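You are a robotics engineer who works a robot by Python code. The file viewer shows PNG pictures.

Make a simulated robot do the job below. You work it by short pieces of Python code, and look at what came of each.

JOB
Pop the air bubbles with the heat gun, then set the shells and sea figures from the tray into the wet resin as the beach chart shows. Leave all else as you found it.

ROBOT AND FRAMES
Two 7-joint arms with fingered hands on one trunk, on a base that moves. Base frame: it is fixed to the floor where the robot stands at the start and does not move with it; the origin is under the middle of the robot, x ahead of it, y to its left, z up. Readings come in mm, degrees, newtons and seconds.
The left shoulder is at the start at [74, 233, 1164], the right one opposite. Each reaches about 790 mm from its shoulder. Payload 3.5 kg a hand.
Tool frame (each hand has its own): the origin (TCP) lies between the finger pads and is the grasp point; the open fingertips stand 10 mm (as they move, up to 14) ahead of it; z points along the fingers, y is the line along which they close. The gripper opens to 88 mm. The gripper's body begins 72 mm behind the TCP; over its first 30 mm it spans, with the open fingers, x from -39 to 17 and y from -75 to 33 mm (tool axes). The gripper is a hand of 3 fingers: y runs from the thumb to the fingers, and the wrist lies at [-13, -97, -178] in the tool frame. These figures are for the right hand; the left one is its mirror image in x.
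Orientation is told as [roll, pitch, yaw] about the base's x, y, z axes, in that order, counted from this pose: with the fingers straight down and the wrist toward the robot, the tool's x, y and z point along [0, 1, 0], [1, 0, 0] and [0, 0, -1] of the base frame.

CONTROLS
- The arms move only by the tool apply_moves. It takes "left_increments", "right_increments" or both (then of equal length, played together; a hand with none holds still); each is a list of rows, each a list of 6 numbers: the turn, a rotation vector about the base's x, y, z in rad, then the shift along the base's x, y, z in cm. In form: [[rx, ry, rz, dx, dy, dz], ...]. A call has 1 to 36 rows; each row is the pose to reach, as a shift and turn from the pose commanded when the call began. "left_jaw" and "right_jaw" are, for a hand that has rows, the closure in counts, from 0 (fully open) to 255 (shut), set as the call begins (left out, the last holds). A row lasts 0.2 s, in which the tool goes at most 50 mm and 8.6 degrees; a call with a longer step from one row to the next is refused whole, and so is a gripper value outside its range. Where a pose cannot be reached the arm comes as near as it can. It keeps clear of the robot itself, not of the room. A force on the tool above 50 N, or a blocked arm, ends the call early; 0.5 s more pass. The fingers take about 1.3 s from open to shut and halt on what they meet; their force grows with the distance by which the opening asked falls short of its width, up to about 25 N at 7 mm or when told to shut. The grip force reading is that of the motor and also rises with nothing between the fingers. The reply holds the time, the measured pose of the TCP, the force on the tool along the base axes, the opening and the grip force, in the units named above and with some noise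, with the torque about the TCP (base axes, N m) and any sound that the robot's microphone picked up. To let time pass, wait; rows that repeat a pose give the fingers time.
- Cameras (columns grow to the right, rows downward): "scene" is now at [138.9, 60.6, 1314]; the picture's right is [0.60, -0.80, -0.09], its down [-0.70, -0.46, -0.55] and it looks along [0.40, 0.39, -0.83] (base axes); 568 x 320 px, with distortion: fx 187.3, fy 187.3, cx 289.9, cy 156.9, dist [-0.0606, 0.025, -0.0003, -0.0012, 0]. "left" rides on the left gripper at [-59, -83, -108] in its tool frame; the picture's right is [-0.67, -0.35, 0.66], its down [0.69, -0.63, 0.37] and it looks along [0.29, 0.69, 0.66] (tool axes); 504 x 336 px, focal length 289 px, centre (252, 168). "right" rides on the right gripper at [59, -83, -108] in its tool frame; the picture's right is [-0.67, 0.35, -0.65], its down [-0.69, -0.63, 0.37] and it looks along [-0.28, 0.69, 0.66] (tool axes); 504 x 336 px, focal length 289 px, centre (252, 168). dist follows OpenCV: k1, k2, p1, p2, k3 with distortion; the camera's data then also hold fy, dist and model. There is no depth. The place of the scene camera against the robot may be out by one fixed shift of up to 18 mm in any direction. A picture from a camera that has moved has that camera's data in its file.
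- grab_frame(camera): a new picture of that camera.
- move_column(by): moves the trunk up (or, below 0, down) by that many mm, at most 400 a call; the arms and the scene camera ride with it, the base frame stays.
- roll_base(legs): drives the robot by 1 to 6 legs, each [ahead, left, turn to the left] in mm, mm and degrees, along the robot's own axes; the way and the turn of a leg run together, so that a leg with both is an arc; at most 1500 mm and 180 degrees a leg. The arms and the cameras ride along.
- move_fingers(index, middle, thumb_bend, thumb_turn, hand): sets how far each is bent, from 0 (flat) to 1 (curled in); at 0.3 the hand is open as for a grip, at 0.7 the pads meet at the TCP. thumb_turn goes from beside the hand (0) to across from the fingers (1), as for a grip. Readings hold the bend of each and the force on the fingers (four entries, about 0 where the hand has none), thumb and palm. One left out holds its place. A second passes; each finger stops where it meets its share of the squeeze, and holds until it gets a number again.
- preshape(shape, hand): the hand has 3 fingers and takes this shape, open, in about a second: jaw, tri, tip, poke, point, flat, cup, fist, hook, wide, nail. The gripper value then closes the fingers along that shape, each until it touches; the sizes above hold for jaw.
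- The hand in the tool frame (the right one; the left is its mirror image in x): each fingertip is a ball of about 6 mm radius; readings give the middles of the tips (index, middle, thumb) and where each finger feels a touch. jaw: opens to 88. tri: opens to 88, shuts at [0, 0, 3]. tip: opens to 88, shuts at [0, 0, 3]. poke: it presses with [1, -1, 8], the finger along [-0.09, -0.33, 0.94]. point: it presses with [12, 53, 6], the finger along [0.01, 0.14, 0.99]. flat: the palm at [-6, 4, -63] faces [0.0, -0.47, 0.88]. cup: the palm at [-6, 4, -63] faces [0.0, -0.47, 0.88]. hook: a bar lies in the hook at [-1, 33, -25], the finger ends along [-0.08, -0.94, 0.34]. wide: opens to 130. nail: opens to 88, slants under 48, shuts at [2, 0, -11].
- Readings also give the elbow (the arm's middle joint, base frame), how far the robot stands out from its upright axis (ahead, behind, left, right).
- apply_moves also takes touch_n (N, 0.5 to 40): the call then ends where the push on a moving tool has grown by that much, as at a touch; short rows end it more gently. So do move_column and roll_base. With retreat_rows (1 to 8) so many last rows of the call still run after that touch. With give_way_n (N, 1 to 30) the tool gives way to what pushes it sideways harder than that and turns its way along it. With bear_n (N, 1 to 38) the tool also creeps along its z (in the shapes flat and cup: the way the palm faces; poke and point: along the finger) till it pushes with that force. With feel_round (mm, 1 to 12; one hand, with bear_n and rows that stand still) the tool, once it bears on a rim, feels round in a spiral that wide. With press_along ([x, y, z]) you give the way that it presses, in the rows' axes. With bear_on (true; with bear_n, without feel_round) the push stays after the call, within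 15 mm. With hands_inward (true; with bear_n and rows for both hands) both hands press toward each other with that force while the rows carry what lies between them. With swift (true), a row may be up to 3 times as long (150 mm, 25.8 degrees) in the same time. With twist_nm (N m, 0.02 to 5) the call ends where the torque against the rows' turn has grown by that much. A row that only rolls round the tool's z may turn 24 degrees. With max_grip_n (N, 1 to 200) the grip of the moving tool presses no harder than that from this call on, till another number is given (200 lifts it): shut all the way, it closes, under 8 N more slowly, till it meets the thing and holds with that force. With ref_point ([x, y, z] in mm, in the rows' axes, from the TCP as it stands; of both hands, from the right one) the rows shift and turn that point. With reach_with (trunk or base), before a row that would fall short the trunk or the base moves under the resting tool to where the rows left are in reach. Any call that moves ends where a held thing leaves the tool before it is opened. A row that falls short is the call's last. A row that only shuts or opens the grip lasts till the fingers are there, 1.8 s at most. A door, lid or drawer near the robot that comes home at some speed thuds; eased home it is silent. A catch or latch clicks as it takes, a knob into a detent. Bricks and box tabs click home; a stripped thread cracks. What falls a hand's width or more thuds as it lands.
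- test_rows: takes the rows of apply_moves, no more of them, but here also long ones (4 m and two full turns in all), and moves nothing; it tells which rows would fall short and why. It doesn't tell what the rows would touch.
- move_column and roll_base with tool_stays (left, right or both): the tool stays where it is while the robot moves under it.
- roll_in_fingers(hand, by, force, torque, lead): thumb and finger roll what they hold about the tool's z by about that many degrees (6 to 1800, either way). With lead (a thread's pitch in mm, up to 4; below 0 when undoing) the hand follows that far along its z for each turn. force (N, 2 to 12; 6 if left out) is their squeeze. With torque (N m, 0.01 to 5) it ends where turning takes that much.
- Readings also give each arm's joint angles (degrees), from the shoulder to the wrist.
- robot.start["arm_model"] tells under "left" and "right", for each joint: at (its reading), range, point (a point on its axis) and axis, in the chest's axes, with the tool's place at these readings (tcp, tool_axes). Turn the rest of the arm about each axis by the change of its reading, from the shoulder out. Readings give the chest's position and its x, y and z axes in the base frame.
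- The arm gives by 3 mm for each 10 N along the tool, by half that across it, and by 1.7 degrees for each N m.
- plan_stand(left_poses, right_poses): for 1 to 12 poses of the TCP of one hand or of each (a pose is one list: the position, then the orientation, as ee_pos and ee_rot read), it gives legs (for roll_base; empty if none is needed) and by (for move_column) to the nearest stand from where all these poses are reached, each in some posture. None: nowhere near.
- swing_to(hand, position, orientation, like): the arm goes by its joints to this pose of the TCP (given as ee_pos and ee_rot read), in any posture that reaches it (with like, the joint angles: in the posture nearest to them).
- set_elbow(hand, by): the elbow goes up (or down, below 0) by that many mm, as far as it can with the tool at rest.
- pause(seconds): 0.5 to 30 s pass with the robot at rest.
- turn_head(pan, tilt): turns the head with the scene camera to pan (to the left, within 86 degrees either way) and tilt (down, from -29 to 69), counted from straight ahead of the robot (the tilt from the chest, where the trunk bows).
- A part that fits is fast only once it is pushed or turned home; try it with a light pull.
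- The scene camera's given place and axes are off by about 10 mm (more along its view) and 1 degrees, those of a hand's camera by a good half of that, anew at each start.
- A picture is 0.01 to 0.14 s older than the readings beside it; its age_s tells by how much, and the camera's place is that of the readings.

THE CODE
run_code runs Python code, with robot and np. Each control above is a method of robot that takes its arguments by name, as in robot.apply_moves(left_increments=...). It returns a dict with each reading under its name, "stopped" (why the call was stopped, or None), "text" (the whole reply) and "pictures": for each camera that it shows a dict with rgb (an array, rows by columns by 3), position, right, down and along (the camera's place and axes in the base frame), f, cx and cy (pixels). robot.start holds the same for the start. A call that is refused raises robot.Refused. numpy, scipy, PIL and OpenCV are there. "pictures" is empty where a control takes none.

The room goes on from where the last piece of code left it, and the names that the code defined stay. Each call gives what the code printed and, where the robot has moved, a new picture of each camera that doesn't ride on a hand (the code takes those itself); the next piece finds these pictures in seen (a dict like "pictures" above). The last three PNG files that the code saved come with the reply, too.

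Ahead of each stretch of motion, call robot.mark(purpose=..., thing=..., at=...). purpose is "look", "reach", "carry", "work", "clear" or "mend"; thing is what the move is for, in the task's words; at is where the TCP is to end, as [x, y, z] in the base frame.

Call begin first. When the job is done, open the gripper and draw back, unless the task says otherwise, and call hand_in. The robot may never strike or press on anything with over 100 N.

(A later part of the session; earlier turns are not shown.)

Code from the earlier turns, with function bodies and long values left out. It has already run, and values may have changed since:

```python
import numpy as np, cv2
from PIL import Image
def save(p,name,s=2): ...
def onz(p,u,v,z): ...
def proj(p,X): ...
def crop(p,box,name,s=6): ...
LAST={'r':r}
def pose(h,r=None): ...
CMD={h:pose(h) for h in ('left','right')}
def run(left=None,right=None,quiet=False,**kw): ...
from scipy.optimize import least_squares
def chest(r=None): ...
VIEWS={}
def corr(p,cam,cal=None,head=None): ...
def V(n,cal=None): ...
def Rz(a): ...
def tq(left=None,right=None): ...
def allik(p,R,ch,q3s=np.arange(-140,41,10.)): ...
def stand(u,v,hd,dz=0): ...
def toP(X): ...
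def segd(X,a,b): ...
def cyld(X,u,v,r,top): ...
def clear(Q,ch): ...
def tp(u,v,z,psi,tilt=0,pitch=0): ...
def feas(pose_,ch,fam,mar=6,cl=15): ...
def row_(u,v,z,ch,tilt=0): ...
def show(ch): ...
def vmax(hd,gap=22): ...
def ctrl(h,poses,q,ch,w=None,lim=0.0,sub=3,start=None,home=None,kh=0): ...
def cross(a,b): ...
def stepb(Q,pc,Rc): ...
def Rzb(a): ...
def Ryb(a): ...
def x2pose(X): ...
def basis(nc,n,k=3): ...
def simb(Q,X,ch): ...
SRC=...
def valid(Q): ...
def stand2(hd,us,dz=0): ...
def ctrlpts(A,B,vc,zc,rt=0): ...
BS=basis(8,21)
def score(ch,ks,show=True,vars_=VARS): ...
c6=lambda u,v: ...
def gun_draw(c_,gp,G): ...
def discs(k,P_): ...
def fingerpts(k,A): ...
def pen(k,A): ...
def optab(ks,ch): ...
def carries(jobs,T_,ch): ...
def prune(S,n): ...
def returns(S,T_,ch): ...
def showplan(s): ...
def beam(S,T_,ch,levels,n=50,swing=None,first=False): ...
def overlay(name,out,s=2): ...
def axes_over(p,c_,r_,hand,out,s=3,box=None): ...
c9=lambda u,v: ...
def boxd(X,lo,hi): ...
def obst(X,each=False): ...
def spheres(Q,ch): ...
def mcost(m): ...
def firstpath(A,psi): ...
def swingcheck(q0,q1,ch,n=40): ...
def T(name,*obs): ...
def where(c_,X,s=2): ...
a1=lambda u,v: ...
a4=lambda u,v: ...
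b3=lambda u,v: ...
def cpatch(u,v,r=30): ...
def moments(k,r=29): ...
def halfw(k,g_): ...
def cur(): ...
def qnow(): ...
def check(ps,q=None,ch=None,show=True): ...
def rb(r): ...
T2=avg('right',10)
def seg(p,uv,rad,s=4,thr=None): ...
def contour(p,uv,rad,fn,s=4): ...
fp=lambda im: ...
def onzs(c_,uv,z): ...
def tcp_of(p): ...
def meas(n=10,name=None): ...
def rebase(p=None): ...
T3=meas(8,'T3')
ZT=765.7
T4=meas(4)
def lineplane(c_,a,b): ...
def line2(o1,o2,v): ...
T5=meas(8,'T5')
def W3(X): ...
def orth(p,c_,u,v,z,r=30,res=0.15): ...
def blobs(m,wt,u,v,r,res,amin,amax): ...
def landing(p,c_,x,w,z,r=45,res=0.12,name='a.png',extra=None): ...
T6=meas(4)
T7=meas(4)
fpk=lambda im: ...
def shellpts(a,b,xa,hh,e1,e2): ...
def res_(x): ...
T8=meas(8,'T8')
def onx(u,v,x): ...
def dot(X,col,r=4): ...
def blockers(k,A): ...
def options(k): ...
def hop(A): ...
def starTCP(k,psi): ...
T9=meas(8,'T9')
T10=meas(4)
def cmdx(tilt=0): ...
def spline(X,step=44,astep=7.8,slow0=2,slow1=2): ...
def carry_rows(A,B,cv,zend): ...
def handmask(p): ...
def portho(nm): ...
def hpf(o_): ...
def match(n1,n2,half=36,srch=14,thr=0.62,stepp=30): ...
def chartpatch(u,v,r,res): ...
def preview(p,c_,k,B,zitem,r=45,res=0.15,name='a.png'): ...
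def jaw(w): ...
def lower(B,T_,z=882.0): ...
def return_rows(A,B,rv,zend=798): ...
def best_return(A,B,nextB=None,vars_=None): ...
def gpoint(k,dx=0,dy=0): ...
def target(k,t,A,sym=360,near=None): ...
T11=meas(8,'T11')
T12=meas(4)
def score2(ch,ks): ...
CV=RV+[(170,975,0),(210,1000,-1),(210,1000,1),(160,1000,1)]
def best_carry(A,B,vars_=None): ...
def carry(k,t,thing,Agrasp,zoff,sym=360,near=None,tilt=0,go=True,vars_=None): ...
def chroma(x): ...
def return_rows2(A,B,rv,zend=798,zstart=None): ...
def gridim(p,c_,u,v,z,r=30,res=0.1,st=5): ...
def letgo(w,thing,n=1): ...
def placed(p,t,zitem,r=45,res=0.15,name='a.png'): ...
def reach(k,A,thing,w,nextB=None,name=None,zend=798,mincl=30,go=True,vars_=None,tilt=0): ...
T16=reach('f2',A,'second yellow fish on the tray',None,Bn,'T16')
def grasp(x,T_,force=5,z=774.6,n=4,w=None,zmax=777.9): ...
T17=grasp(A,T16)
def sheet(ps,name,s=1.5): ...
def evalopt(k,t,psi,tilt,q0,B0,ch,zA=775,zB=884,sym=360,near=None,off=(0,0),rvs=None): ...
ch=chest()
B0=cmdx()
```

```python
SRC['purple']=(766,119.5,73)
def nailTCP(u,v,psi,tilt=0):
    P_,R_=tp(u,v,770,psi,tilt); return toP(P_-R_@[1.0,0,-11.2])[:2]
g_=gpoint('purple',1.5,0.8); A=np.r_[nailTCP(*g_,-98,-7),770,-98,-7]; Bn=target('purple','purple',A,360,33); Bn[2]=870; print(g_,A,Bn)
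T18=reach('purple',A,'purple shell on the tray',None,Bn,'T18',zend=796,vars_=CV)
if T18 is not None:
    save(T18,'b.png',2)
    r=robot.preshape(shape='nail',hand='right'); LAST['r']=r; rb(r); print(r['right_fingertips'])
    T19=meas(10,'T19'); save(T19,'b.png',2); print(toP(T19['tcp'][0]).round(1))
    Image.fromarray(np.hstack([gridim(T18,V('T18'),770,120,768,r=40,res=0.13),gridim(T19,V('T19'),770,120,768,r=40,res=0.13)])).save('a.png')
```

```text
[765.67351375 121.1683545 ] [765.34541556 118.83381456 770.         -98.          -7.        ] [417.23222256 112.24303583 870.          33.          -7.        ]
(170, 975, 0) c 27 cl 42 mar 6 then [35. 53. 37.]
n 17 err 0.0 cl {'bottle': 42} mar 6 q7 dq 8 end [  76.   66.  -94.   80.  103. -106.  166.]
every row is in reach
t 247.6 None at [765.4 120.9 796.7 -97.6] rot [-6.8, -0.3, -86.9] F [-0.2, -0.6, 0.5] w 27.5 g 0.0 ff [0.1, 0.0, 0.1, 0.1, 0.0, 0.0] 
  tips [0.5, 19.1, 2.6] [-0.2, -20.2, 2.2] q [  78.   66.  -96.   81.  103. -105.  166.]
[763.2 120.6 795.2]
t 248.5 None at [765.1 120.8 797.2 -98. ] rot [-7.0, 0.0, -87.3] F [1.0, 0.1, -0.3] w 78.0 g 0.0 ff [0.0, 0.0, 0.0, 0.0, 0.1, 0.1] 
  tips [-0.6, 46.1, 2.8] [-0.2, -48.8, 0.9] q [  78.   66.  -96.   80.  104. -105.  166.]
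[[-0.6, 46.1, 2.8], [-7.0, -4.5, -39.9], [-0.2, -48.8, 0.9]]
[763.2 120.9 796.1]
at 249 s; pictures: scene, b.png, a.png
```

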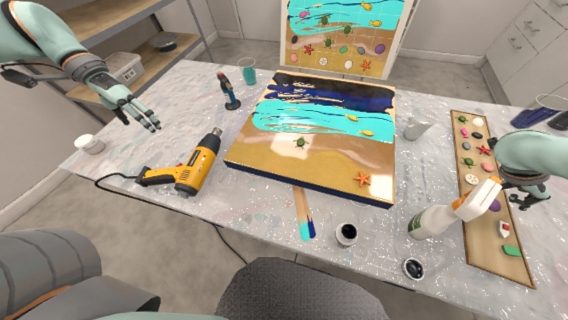

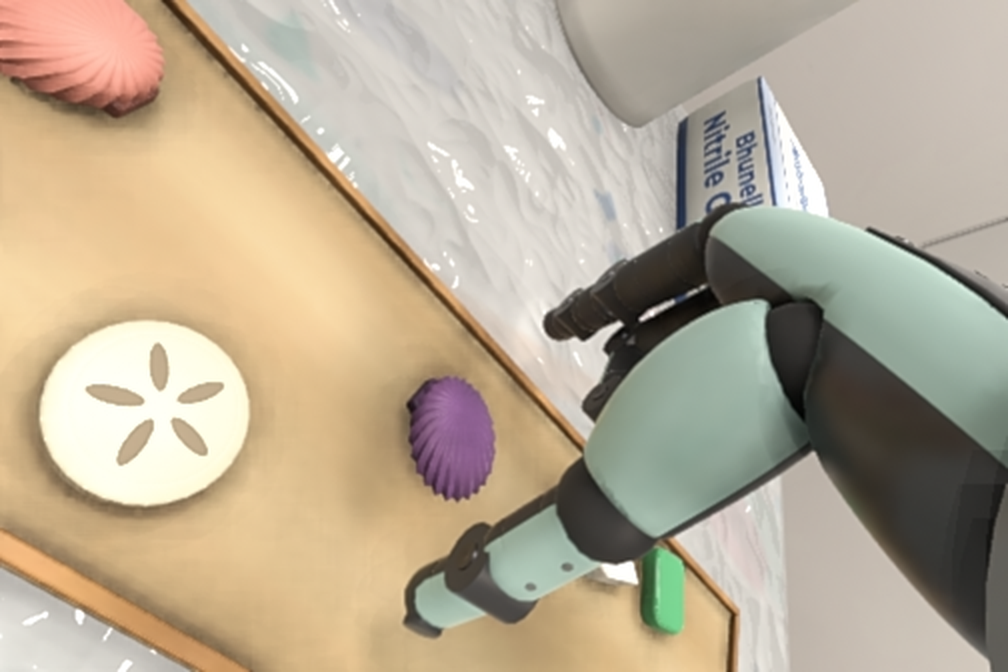

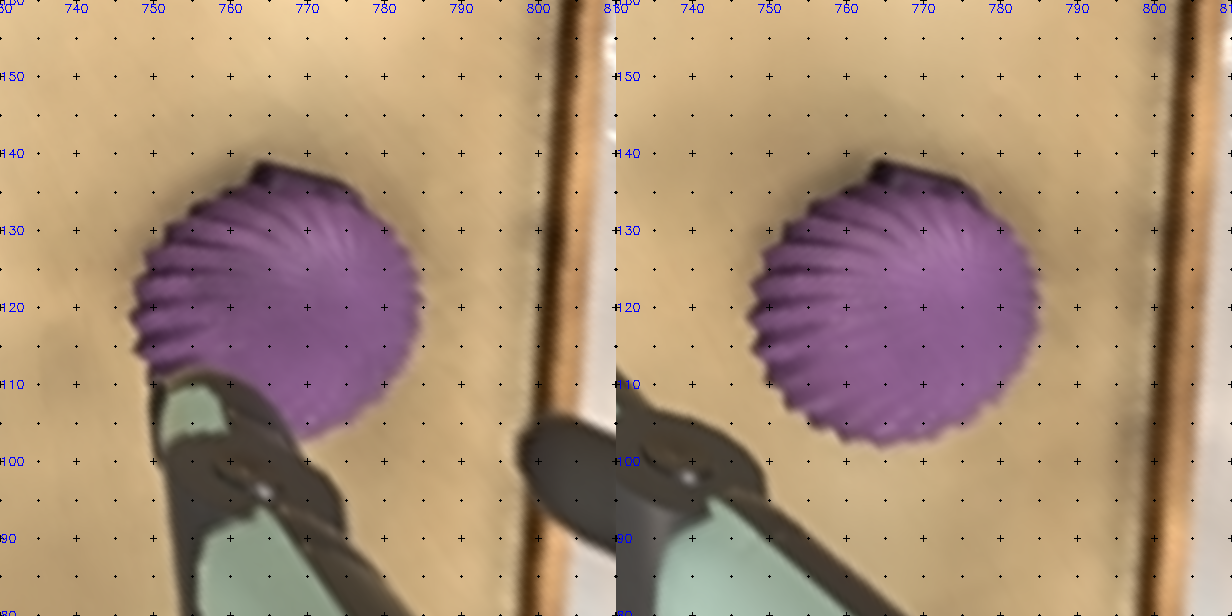

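```python
def rebase(p=None,wc=0.8):
    p=p or meas(1); CMD['right']=(wc*p['tcp'][0]+(1-wc)*pose('right')[0],CMD['right'][1])
rebase(T19)
g_=np.array([765.5,120.5]); A=np.r_[nailTCP(*g_,-98,-7),770,-98,-7]
c0=cmdx(-7); zs=[794,791,787,782,777,772,768,765,762.5,760.5,758.8]
ps=[tp(*(np.r_[c0[:2]+(A[:2]-c0[:2])*min(1,(i+1)/4),z,-98,-7])) for i,z in enumerate(zs)]
check(ps); print(tq(right=ps))
r=run(right=ps,right_jaw=jaw(42),touch_n=2.0,quiet=True); rb(r)
T20=meas(8); save(T20,'b.png',2); print(toP(T20['tcp'][0]).round(1)); crop(T20,(170,130,340,320),'c.png',5)
```

```text
n 11 err 0.0 cl {'bottle': 40} mar 7 q7 dq 1 end [  73.   62.  -96.   75.  100. -100.  164.]
every row is in reach
resync right
t 253.4 stopped in row 11 (right hand): the force on the tool changed by as much as was asked; the commanded pose now lies on the row's line, as far along as the tool got at [768.2 118.9 761.8 -98. ] rot [-7.0, -0.1, -87.3] F [-0.7, -0.5, 1.0] w 41.1 g 0.1 ff [0.8, 0.1, 0.1, 0.1, 0.0, 0.1] 
  tips [0.2, 26.0, -10.4] [-0.2, -26.5, -11.3] q [  74.   63.  -96.   76.  100. -101.  164.]
  >> right_touch: [[3.3, 24.1, -4.5], -, -]
[766.  118.1 761. ]
at 253 s; pictures: scene, b.png, c.png
```

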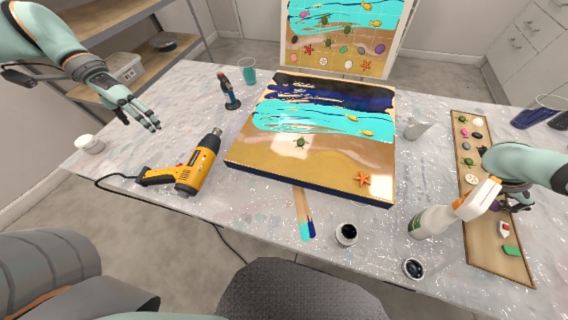

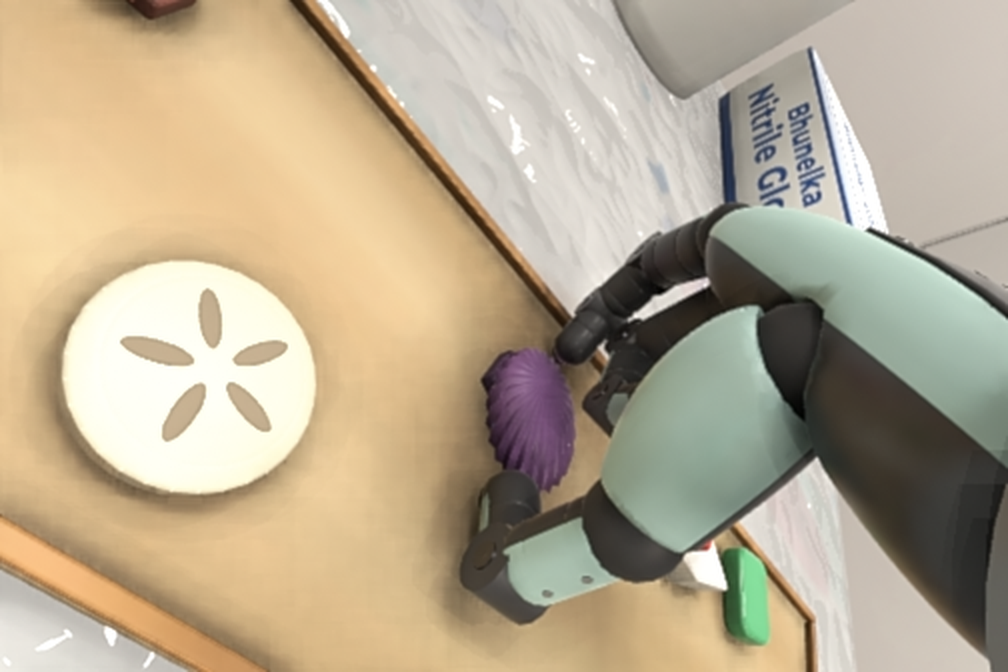

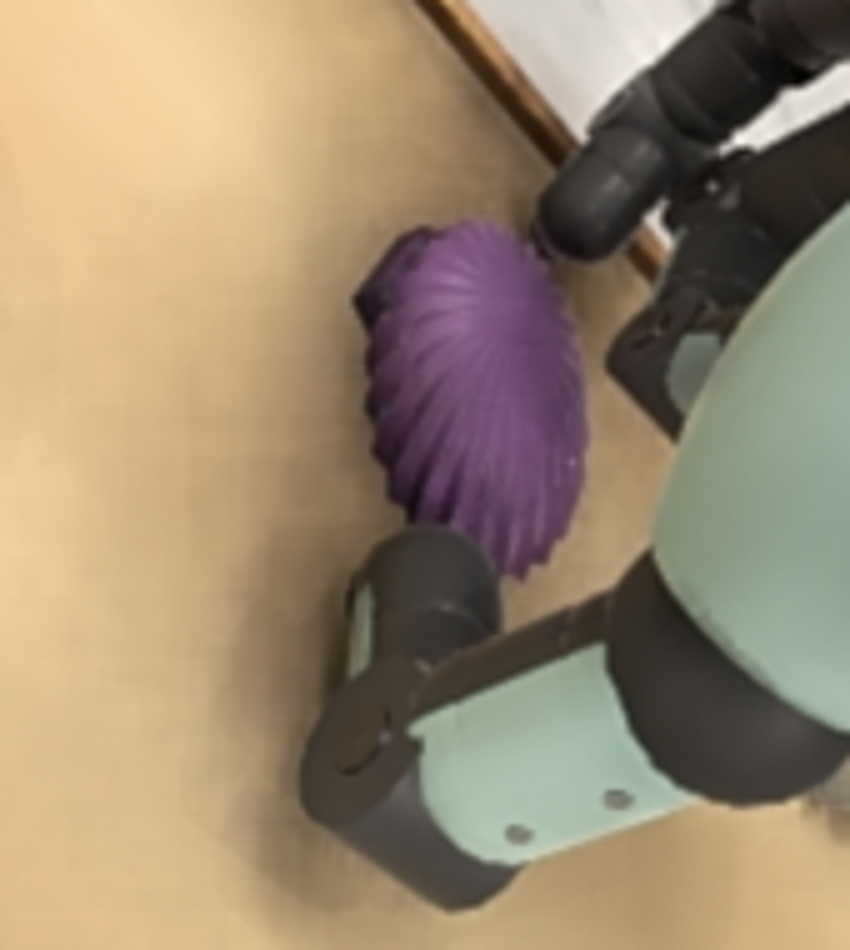

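```python
r=run(right=[CMD['right']]*6,right_jaw=255,max_grip_n=5,bear_n=3,press_along=[0,0,-1],quiet=True); rb(r); print(r['text'][:300])
T21=meas(8); save(T21,'b.png',2); print(toP(T21['tcp'][0]).round(1)); crop(T21,(170,130,340,320),'c.png',5)
```

```text
t 255.8 None at [767.7 118.8 762.  -98. ] rot [-6.9, 0.0, -87.3] F [0.0, -0.6, 3.6] w 29.3 g 5.3 ff [6.4, 0.0, 0.1, 0.1, 6.3, 0.1] 
  tips [2.0, 20.6, -11.7] [1.3, -24.0, -10.4] q [  74.   63.  -96.   76.  100. -101.  164.]
  >> right_touch: [[-0.2, 16.4, -7.3], -, [-1.7, -18.2, -4.8]]
t: 255.8
left_ee_pos: [475.4, 289.0, 1001.2]
left_ee_rot: [-8.9, -5.1, -81.4]
left_wrist_force: [-0.9, 0.2, -0.3]
left_mean force: [0.04, -0.1, -0.13]
left_torque: [-0.01, -0.03, 0.01]
left_width: 87.5
left_grasp_force: 0.1
left_shape: jaw
left_bend: [0.3, 0.3, 0.33, 0.97]
left_finger forces: [0.0, 
[765.5 117.9 761.2]
at 256 s; pictures: scene, b.png, c.png
```

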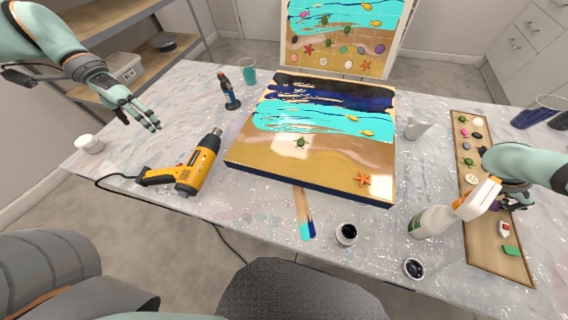

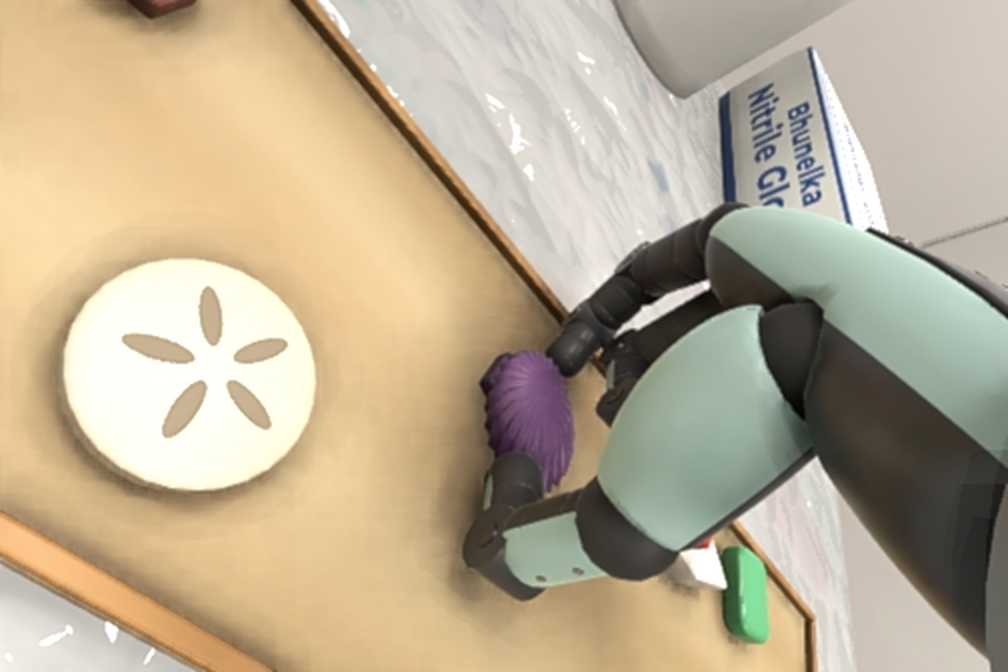

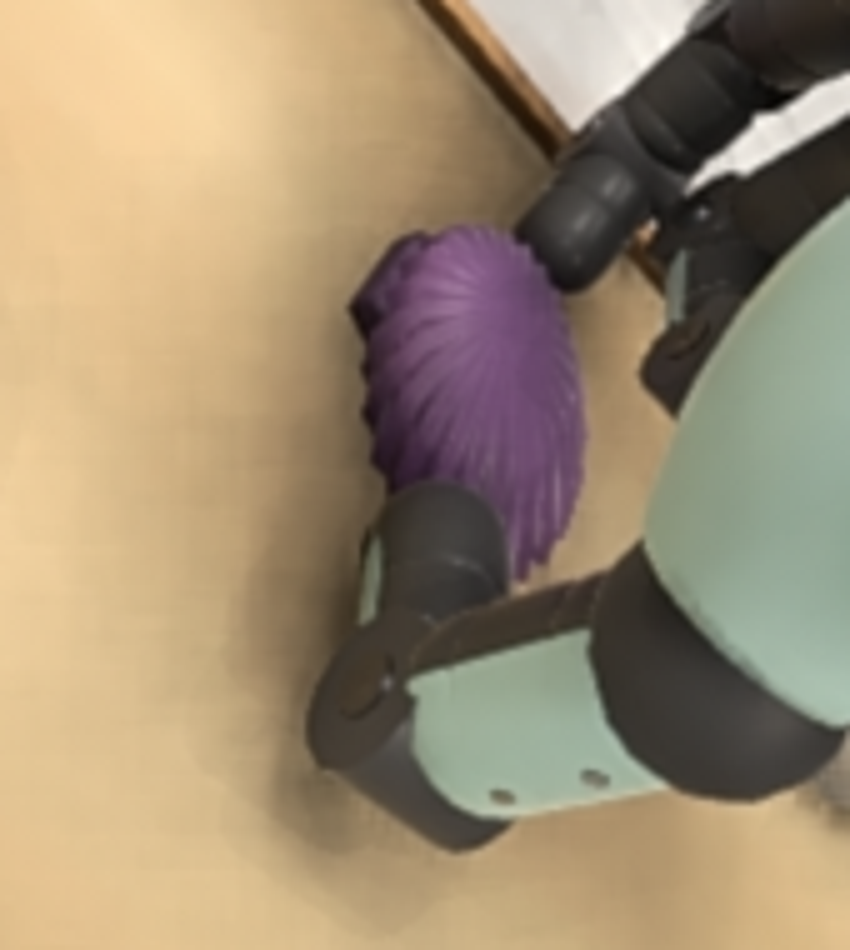

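```python
Ag=np.r_[0.8*toP(T21['tcp'][0])+0.2*cur()[:3],-98,-7]; print(Ag)
robot.mark(purpose='carry',thing='purple shell',at=tp(417,112,870,33,-7)[0].round().tolist())
rebase(T21); c0=cmdx(-7)
r=run(right=[tp(*(c0+[0,0,dz,0,0])) for dz in (3,9,17)],quiet=True); rb(r)
T22=meas(8); save(T22,'b.png',2); print(toP(T22['tcp'][0]).round(1)); crop(T22,(170,130,340,320),'c.png',5)
```

```text
[765.98056165 118.09986124 761.36725766 -98.          -7.        ]
resync right
t 257.0 stopped in row 3 (right hand): the held thing left the tool; the commanded pose is now the measured one at [767.8 117.5 774.5 -98. ] rot [-7.0, 0.0, -87.3] F [1.5, 0.6, -0.1] w 12.7 g 0.1 ff [0.0, 0.1, 0.1, 0.0, 0.0, 0.1] 
  tips [1.9, 9.6, -10.7] [2.3, -14.6, -11.0] q [  75.   65.  -95.   78.  101. -102.  165.]
  >> stopped in row 3 (right hand): the held thing left the tool; the commanded pose is now the measured one
[765.9 117.1 773.3]
at 257 s; pictures: scene, b.png, c.png
```

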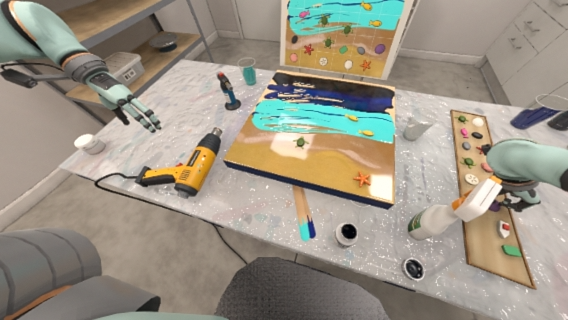

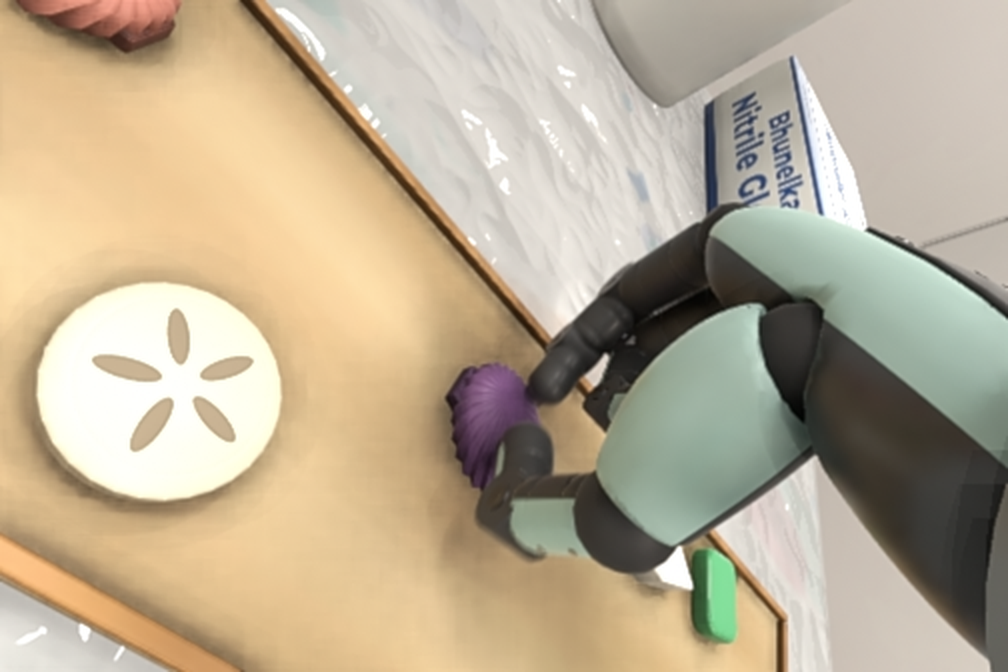

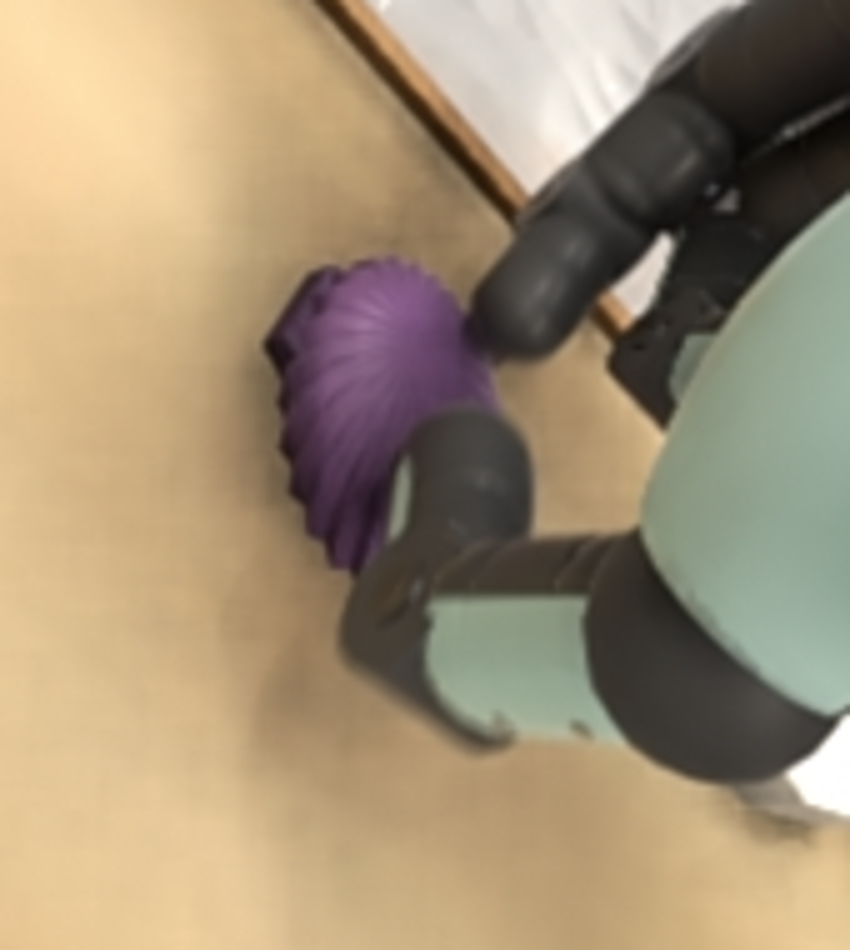

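```python
def zoom(p,box,s=12,gain=1,gam=1):
    a=p['f32'][box[1]:box[3],box[0]:box[2]]; a=255*np.clip(a*gain/255,0,1)**gam
    return np.clip(cv2.resize(a,None,fx=s,fy=s,interpolation=cv2.INTER_CUBIC),0,255).astype(np.uint8)
Image.fromarray(np.vstack([np.hstack([zoom(T19,(195,280,245,325),10,1.3,.7),zoom(T16,(220,220,270,265),10,1.3,.7),zoom(T19,(265,135,315,180),10,1.3,.7)]),
 np.hstack([zoom(T8,(225,222,275,267),10,1.3,.7),zoom(T8,(265,150,315,195),10,1.3,.7),zoom(T22,(245,170,295,215),10,1.3,.7)])])).save('a.png')
Image.fromarray(np.hstack([zoom(T19,(195,180,255,255),10,1.2,.8),zoom(T19,(0,0,90,75),10,1,1)])).save('b.png')
Image.fromarray(np.hstack([gridim(T19,V('T19'),766,120,768,r=30,res=0.1),gridim(T22,corr(T22,'right'),766,120,768,r=30,res=0.1)])).save('c.png')
```

```text
at 257 s; pictures: a.png, b.png, c.png
```

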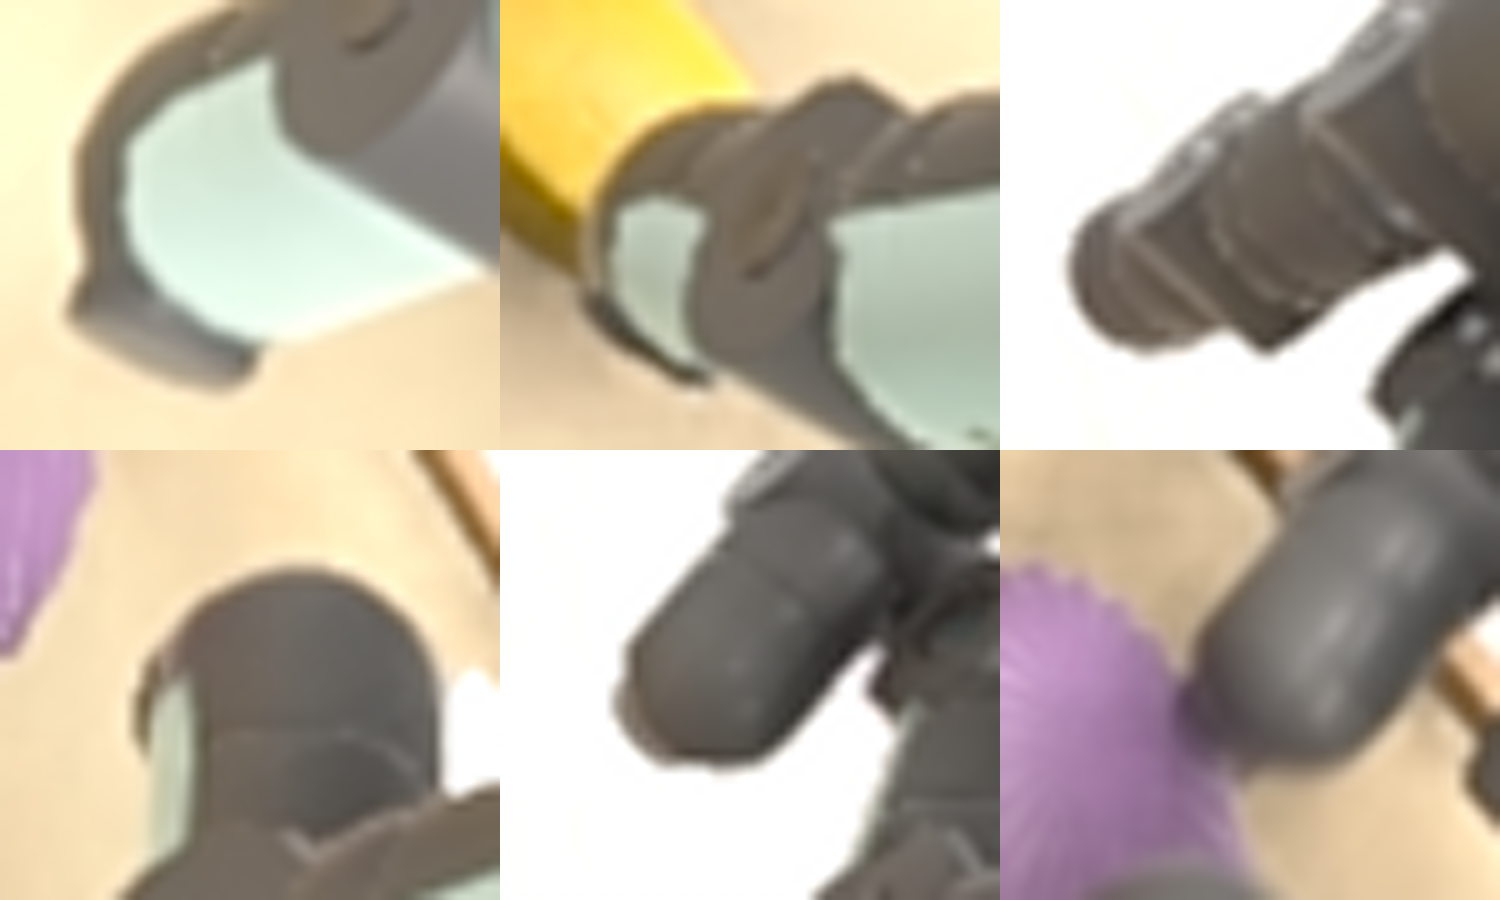

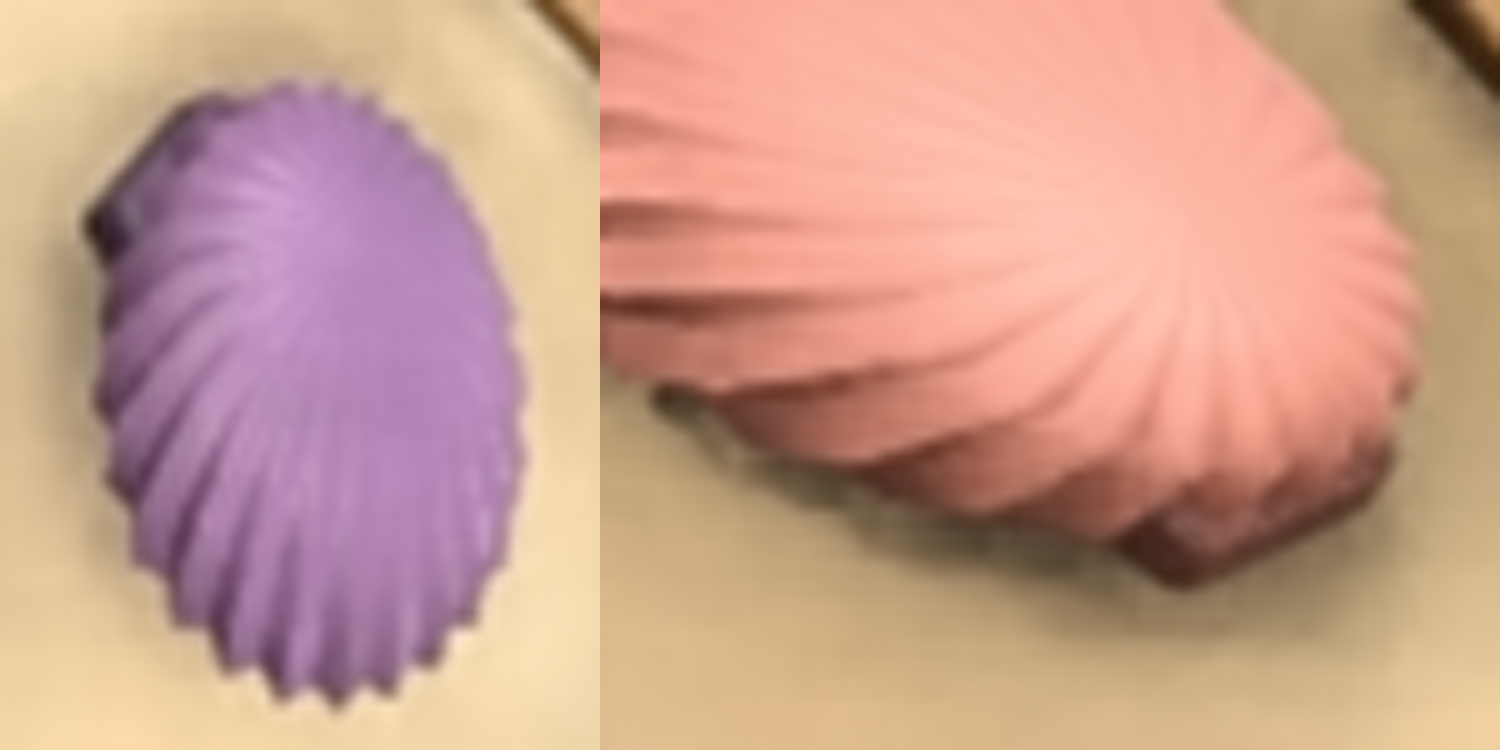

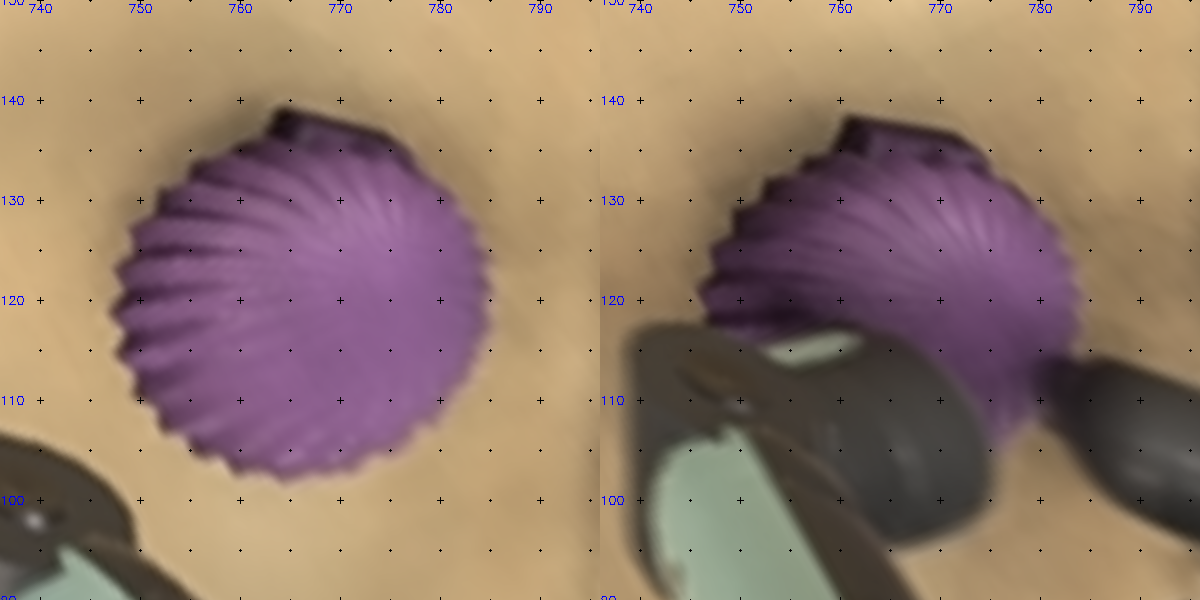

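```python
for nm in ['T3','T4','T6','T7','T10','T12','P1','P2','P5','P6','P7','T15','P10','T17','P13','T20','T21','T22']:
    p=globals().get(nm)
    try:
        r_=p['r']; tl=[l for l in r_['text'].split('\n') if l.startswith(('right_touch','right_mean','right_bend'))]
        print(nm,r_['t'],toP(tcp_of(p)[0]).round(1),'F',r_['right_wrist_force'],'w',r_['right_width'],'g',r_['right_grasp_force'],r_['right_finger forces'],r_['right_fingertips'][0],r_['right_fingertips'][2],tl)
    except Exception as e: print(nm,'?',e)
print(LAST['r']['text'])
```

```text
T3 165.7 [775.6 122.2 774.3] F [0.4, 0.2, 1.7] w 60.3 g 0.1 [0.9, 0.0, 0.0, 0.1, 0.1, 0.1] [0.2, 35.8, 2.6] [0.1, -35.5, 2.9] ['right_bend: [0.43, 0.93, 0.42, 0.99]', 'right_touch: [[3.2, 38.7, 9.3], -, -]']
T4 167.5 [772.7 121.9 776.4] F [0.4, -0.2, 2.2] w 27.3 g 3.8 [2.9, 0.0, 0.1, 0.0, 3.1, 0.1] [-0.7, 16.6, 3.1] [0.3, -21.8, 2.8] ['right_mean force: [-0.1, 0.21, 0.49]', 'right_bend: [0.6, 0.94, 0.56, 1.0]', 'right_touch: [[0.2, 11.7, 3.3], -, [-0.1, -20.8, 6.4]]']
T6 174.2 [768.2 118.9 776. ] F [-0.6, 0.6, 2.9] w 25.7 g 3.2 [1.9, 0.0, 0.0, 0.1, 2.8, 0.0] [1.4, 15.7, 3.3] [0.6, -18.0, 2.5] ['right_mean force: [-0.07, -0.3, 0.85]', 'right_bend: [0.61, 0.97, 0.58, 1.0]', 'right_touch: [[2.1, 13.4, 5.0], -, [1.6, -16.2, 3.7]]']
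T7 175.2 [767.4 117.7 786.8] F [0.8, -0.3, -0.1] w 12.7 g 0.1 [0.0, 0.0, 0.1, 0.0, 0.1, 0.0] [-0.4, 11.8, 3.1] [0.0, -13.6, 3.2] ['right_bend: [0.64, 0.93, 0.64, 1.0]']
T10 185.7 [781.3 197.1 775.5] F [0.8, 0.4, 2.3] w 19.1 g 4.7 [6.1, 0.0, 0.0, 0.1, 4.7, 0.0] [-0.6, 13.5, 2.4] [-0.7, -14.7, 2.9] ['right_mean force: [0.8, -0.01, 2.64]', 'right_bend: [0.62, 0.95, 0.61, 1.0]', 'right_touch: [[0.2, 12.4, 4.6], -, [-0.2, -12.0, 2.8]]']
T12 202.5 [721.7 117.3 776.4] F [1.2, 0.4, -0.5] w 17.3 g 2.2 [2.9, 0.0, 0.0, 0.0, 2.7, 0.0] [-0.1, 13.7, 2.6] [-0.8, -16.0, 4.0] ['right_mean force: [-0.3, 0.32, -0.07]', 'right_bend: [0.62, 0.97, 0.62, 1.0]', 'right_touch: [[-0.7, 9.7, 3.8], -, [-1.1, -11.4, 3.5]]']
P1 189.0 [489.8 149.9 971.3] F [0.2, 0.3, 0.4] w 18.4 g 5.0 [6.1, 0.0, 0.1, 0.0, 5.3, 0.1] [-0.6, 13.5, 2.4] [1.3, -14.8, 1.4] ['right_bend: [0.62, 0.99, 0.61, 1.0]', 'right_touch: [[0.5, 10.6, 3.0], -, [-0.1, -10.6, 2.4]]']
P2 190.4 [383.1  48.5 908.4] F [-0.4, 0.0, 0.2] w 18.4 g 4.9 [6.2, 0.0, 0.0, 0.1, 5.4, 0.0] [-0.6, 13.5, 2.4] [1.3, -14.8, 1.4] ['right_bend: [0.62, 0.99, 0.61, 1.0]', 'right_touch: [[0.3, 10.8, 2.8], -, [0.2, -11.2, 2.1]]']
P5 206.8 [194.9 105.7 905.9] F [0.0, 0.7, 0.8] w 14.6 g 2.7 [3.0, 0.1, 0.1, 0.0, 2.9, 0.0] [0.1, 13.1, 4.5] [-0.1, -15.6, 1.5] ['right_bend: [0.62, 0.99, 0.63, 1.0]', 'right_touch: [[-0.8, 10.3, 5.0], -, [-1.7, -9.9, 4.5]]']
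P6 208.6 [195.6 105.4 881.3] F [-1.2, 0.3, 0.7] w 14.8 g 3.7 [3.1, 0.0, 0.0, 0.1, 2.9, 0.0] [1.0, 12.6, 4.4] [0.1, -13.4, 2.7] ['right_bend: [0.62, 0.98, 0.63, 1.0]', 'right_touch: [[-0.8, 9.2, 5.2], -, [-0.4, -10.4, 2.7]]']
P7 209.3 [194.6 105.5 880.6] F [-0.7, -0.4, 0.0] w 14.8 g 3.3 [2.9, 0.0, 0.1, 0.0, 2.7, 0.1] [1.0, 12.6, 4.4] [0.1, -13.4, 2.7] ['right_bend: [0.62, 0.98, 0.63, 1.0]', 'right_touch: [[-0.7, 10.0, 5.5], -, [-1.0, -9.9, 3.8]]']
T15 219.0 [708.2 -17.7 775.7] F [-0.1, 1.7, 3.5] w 9.6 g 4.7 [8.0, 0.0, 0.0, 0.0, 4.9, 0.0] [-0.1, 11.5, 4.8] [-0.4, -14.4, 2.8] ['right_mean force: [-0.38, 1.5, 4.02]', 'right_bend: [0.64, 0.95, 0.64, 1.0]', 'right_touch: [[0.7, 8.7, 7.7], -, [0.4, -8.7, 3.1]]']
P10 224.1 [378.4 196.  905. ] F [0.0, -0.1, 0.5] w 9.4 g 5.1 [4.9, 0.0, 0.0, 0.1, 4.6, 0.0] [-0.3, 10.9, 3.9] [0.0, -13.7, 1.8] ['right_bend: [0.64, 0.99, 0.64, 1.0]', 'right_touch: [[0.1, 6.0, 4.5], -, [-0.3, -9.3, 3.5]]']
T17 235.4 [723.7  36.5 774.7] F [0.2, 0.1, 3.3] w 12.1 g 5.3 [6.2, 0.0, 0.1, 0.0, 6.0, 0.0] [-0.3, 12.0, 3.1] [0.4, -12.5, 3.3] ['right_mean force: [0.09, 0.2, 1.52]', 'right_bend: [0.64, 0.99, 0.65, 1.0]', 'right_touch: [[1.5, 10.1, 5.3], -, [-0.1, -9.0, 4.6]]']
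P13 240.1 [325.1 245.7 907.5] F [0.7, -0.1, 0.2] w 13.1 g 5.4 [4.2, 0.0, 0.1, 0.0, 4.0, 0.0] [-0.3, 12.0, 3.1] [1.1, -12.1, 1.9] ['right_bend: [0.64, 0.99, 0.65, 1.0]', 'right_touch: [[0.1, 8.5, 4.0], -, [1.1, -6.7, 2.9]]']
T20 253.4 [766.  118.1 761. ] F [-0.7, -0.5, 1.0] w 41.1 g 0.1 [0.8, 0.1, 0.1, 0.1, 0.0, 0.1] [0.2, 26.0, -10.4] [-0.2, -26.5, -11.3] ['right_bend: [0.59, 0.93, 0.38, 1.0]', 'right_touch: [[3.3, 24.1, -4.5], -, -]']
T21 255.8 [765.5 117.9 761.2] F [0.0, -0.6, 3.6] w 29.3 g 5.3 [6.4, 0.0, 0.1, 0.1, 6.3, 0.1] [2.0, 20.6, -11.7] [1.3, -24.0, -10.4] ['right_mean force: [0.68, 0.05, 3.75]', 'right_bend: [0.69, 0.99, 0.46, 1.0]', 'right_touch: [[-0.2, 16.4, -7.3], -, [-1.7, -18.2, -4.8]]']
T22 257.0 [765.9 117.1 773.3] F [1.5, 0.6, -0.1] w 12.7 g 0.1 [0.0, 0.1, 0.1, 0.0, 0.0, 0.1] [1.9, 9.6, -10.7] [2.3, -14.6, -11.0] ['right_bend: [0.74, 0.93, 0.5, 1.0]']
t: 257.0
left_ee_pos: [475.9, 289.8, 1002.8]
left_ee_rot: [-9.0, -5.1, -81.4]
left_wrist_force: [0.2, 0.1, 0.4]
left_torque: [-0.01, -0.01, -0.07]
left_width: 87.5
left_grasp_force: 0.0
left_shape: jaw
left_bend: [0.3, 0.3, 0.33, 0.97]
left_finger forces: [0.1, 0.1, 0.0, 0.1, 0.0, 0.0]
left_fingertips: [[-4.7, 49.1, 1.8], [9.0, 49.5, 4.0], [0.3, -50.1, 1.0]]
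left_joint angles: [111.9, 108.2, -120.1, 86.9, -67.8, 111.1, 42.7]
left_elbow: [238.8, 293.6, 1238.6]
right_ee_pos: [793.6, -593.6, 774.5]
right_ee_rot: [-7.0, 0.0, -87.3]
right_wrist_force: [1.5, 0.6, -0.1]
right_torque: [0.0, 0.02, -0.02]
right_width: 12.7
right_grasp_force: 0.1
right_shape: nail
right_bend: [0.74, 0.93, 0.5, 1.0]
right_finger forces: [0.0, 0.1, 0.1, 0.0, 0.0, 0.1]
right_fingertips: [[1.9, 9.6, -10.7], [-6.5, -3.1, -39.9], [2.3, -14.6, -11.0]]
right_joint angles: [74.8, 64.8, -95.4, 78.0, 101.2, -102.2, 164.7]
right_elbow: [592.8, -621.2, 1112.7]
right joints allow a turn about the tool's z of: [10.0, -90.0]
trunk travel left (down, up): [-216.0, 238.0]
robot x, y, heading: [223.8, -238.4, 10.8]
stands out: [599.0, 252.0, 636.0, 520.0]
chest position: [242.9, -233.2, 1139.1]
chest axes: [[0.9706, 0.1853, -0.1536], [-0.1876, 0.9822, -0.0004], [0.1508, 0.0292, 0.9881]]
head pan, tilt: [17.9, 47.9]
stopped in row 3 (right hand): the held thing left the tool; the commanded pose is now the measured one
at 257 s; pictures: none, as the robot has not moved
```

```python
def shellmask(p,c_,ctr,kind='purple'):
    f=p['f32']; uv=proj(c_,W3(np.array([ctr])))[0]
    g=(f[...,2]+f[...,0]-2*f[...,1])/(f.sum(-1)+20)   # purple-ness
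    return g,uv
vs={'T8':T8,'T11':T11,'T16':T16,'T17':T17,'T18':T18,'T19':T19,'T20':T20,'T9':T9,'T10':T10,'T12':T12}
tiles=[]; SIL={}
from skimage import measure as skm
```

```text
Traceback (most recent call last):
  File "code210", line 7, in <module>
    from skimage import measure as skm
ModuleNotFoundError: No module named 'skimage'
at 257 s; pictures: none, as the robot has not moved
```

```python
tiles=[]; SIL={}
for nm,p in vs.items():
    c_=corr(p,'right'); f=p['f32']; uv=proj(c_,W3(np.array([[766,119.5,770.]])))[0]
    x0,y0=int(uv[0])-45,int(uv[1])-45; s=8
    pad=cv2.copyMakeBorder(f,100,100,100,100,cv2.BORDER_CONSTANT); a=cv2.resize(pad[y0+100:y0+190,x0+100:x0+190],None,fx=s,fy=s,interpolation=cv2.INTER_CUBIC)
    g=a[...,2]-a[...,1]  # B-G : shell >0, tray <0
    m=(g>0).astype(np.uint8); n_,lab=cv2.connectedComponents(m); l=lab[45*s,45*s]
    if l==0: print(nm,'none'); continue
    cn=max(cv2.findContours((lab==l).astype(np.uint8),cv2.RETR_EXTERNAL,cv2.CHAIN_APPROX_NONE)[0],key=len)[:,0,:].astype(float)
    # keep only contour points that border on the tray (bright, yellowish)
    tr=cv2.dilate(((a[...,0]-a[...,2]>35)&(a[...,1]>95)).astype(np.uint8),np.ones((21,21),np.uint8)); keep=tr[cn[:,1].astype(int),cn[:,0].astype(int)]>0
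    im=np.clip(a,0,255).astype(np.uint8)
    for q in cn[keep][::4]: cv2.circle(im,(int(q[0]),int(q[1])),1,(255,0,0),-1)
    cv2.putText(im,nm,(5,40),0,1.4,(0,0,255),2); tiles.append(cv2.resize(im,None,fx=.45,fy=.45,interpolation=cv2.INTER_AREA))
    SIL[nm]=(c_,(cn[keep]+0.5)/s-0.5+[x0,y0]); d=toP(c_['position'])-[766,119.5,770]; print(nm,d.round(),'elev',round(np.degrees(np.arctan2(d[2],np.hypot(*d[:2])))))
while len(tiles)%5: tiles.append(tiles[0]*0)
Image.fromarray(np.vstack([np.hstack(tiles[i:i+5]) for i in range(0,len(tiles),5)])).save('a.png')
```

```text
T8 [-85.  97. 111.] elev 41
T11 [ 42. -71. 137.] elev 59
T16 [ -22. -191.  139.] elev 36
T17 [ -28. -194.  114.] elev 30
T18 [-86.  87. 126.] elev 46
T19 [-85.  88. 127.] elev 46
T20 [-82.  86.  92.] elev 38
T9 none
T10 none
T12 [ 44. -71. 116.] elev 54
at 257 s; pictures: a.png
```

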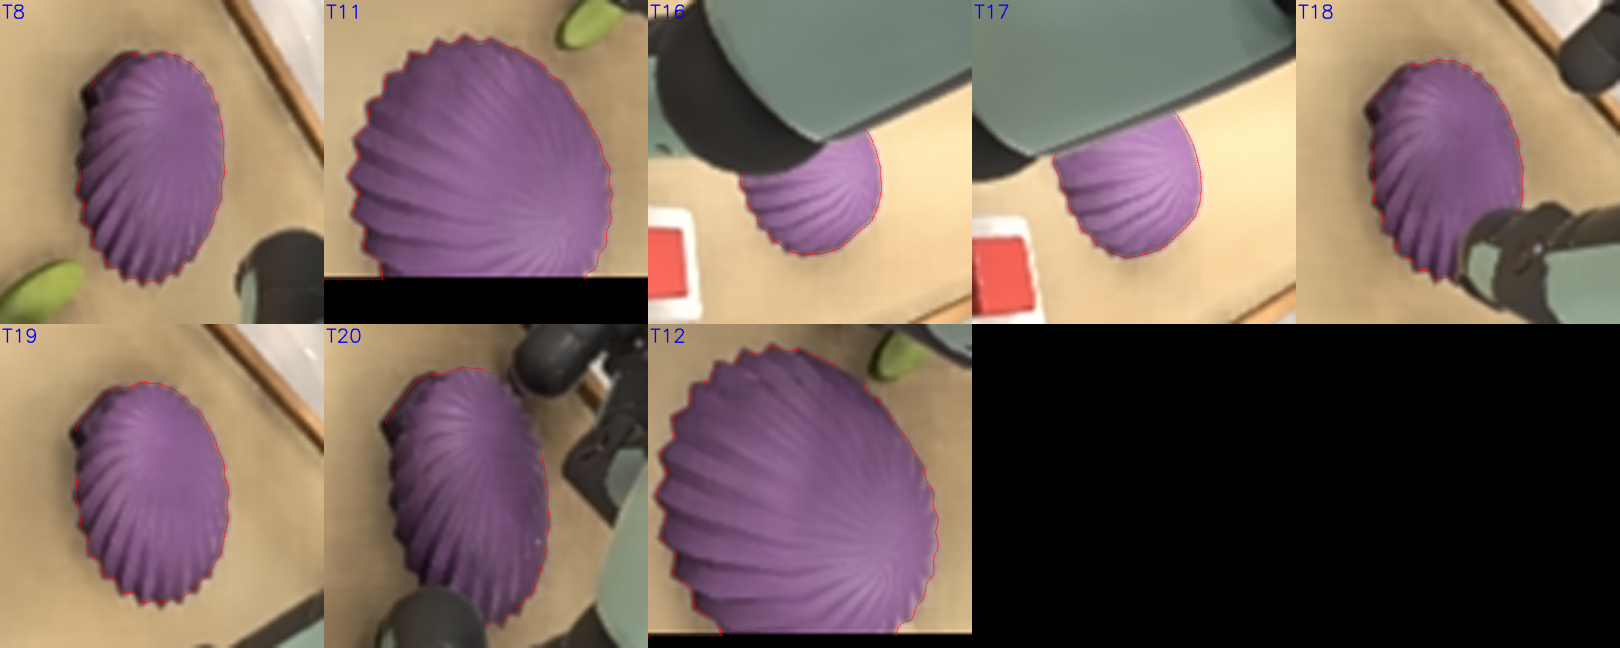

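```python
from scipy.spatial import ConvexHull
def shellP(x,nr=25,na=72):
    u0,v0,hd_,a,b,e,H,q_=x[:8]; t=np.sin(np.linspace(0,np.pi/2,nr))[:,None]; th=np.linspace(0,2*np.pi,na,endpoint=False)[None]
    X=e+t*(a*np.cos(th)-e); Y=t*b*np.sin(th); Z=H*np.clip(1-t**2,0,1)**q_+0*th
    P=np.stack([X,Y,Z],-1).reshape(-1,3); return P@Rz(hd_).T+[u0,v0,ZT]
OB=[]
for nm,(c_,cn) in SIL.items():
    cn=cn[cn[:,1]<333]; ds=np.radians(np.arange(0,360,6)); D=np.stack([np.cos(ds),np.sin(ds)],1); s_=cn@D.T; i=s_.argmax(0); ok=[]
    for j,ii in enumerate(i):
        tng=np.array([-D[j,1],D[j,0]]); near=cn[np.linalg.norm(cn-cn[ii],axis=1)<4]; pr=(near-cn[ii])@tng
        X=toP(onz(c_,cn[ii,0],cn[ii,1],767)); ear=nm in('T8','T18','T19','T20') and X[1]>133.5
        ok.append(pr.min()<-2.5 and pr.max()>2.5 and not ear and (cn[ii]-proj(c_,W3(np.array([[766,119.5,770.]])))[0])@D[j]>5)
    ok=np.array(ok); OB.append((nm,c_,D[ok],s_.max(0)[ok]))
def resid(x,fixq=None):
    x=x.copy()
    if fixq: x[7]=fixq
    P=shellP(x); out=[]
    for k,(nm,c_,D,s_) in enumerate(OB):
        sh=x[8+2*k:10+2*k]; uv=proj(c_,W3(P+[sh[0],sh[1],0])); out+=[((uv@D.T).max(0)-s_)/0.5,sh/0.5]
    return np.concatenate(out+[[(x[2]-73)/3,(x[5]-9)/1.5]])
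for fq in (None,0.4,0.5,0.7,1.0):
    o=least_squares(resid,np.r_[766,119.5,73,18,17.3,9,12,0.6,np.zeros(2*len(OB))],args=(fq,),loss='soft_l1'); print(fq,round(o.cost,1),o.x[:8].round(2),o.x[8:].round(1))
# apex by triangulation
```

```text
None 219.5 [7.6609e+02 1.1930e+02 7.3530e+01 1.8790e+01 1.7540e+01 1.7670e+01
 1.1150e+01 5.6000e-01] [ 0.4  0.2  0.3  0.9 -0.6 -0.1 -1.5 -1.6  0.2 -0.2  0.4  0.1 -0.9  0.8
  0.3 -0.3]
0.4 232.9 [765.94 119.46  73.8   18.64  17.29  18.69  10.15  -6.82] [ 0.3  0.3  0.6  0.5 -0.3 -0.4 -1.3 -1.9  0.  -0.1  0.2  0.3 -1.5  1.4
  0.5 -0.7]
0.5 221.1 [766.05 119.33  73.47  18.71  17.46  18.13  10.75  28.2 ] [ 0.4  0.2  0.4  0.8 -0.5 -0.2 -1.4 -1.7  0.1 -0.2  0.3  0.1 -1.1  1.
  0.3 -0.5]
0.7 227.8 [766.2  119.21  73.11  18.9   17.7   16.7   12.09  33.67] [ 0.6  0.   0.2  1.1 -0.8 -0.  -1.7 -1.5  0.3 -0.3  0.5 -0.  -0.5  0.5
  0.1 -0.1]
1.0 287.6 [766.45 119.08  72.37  19.07  17.98  15.08  13.68 -30.16] [ 0.7 -0.1 -0.   1.5 -1.4  0.2 -2.3 -1.2  0.4 -0.4  0.7 -0.1 -0.   0.1
 -0.1  0.3]
at 257 s; pictures: none, as the robot has not moved
```

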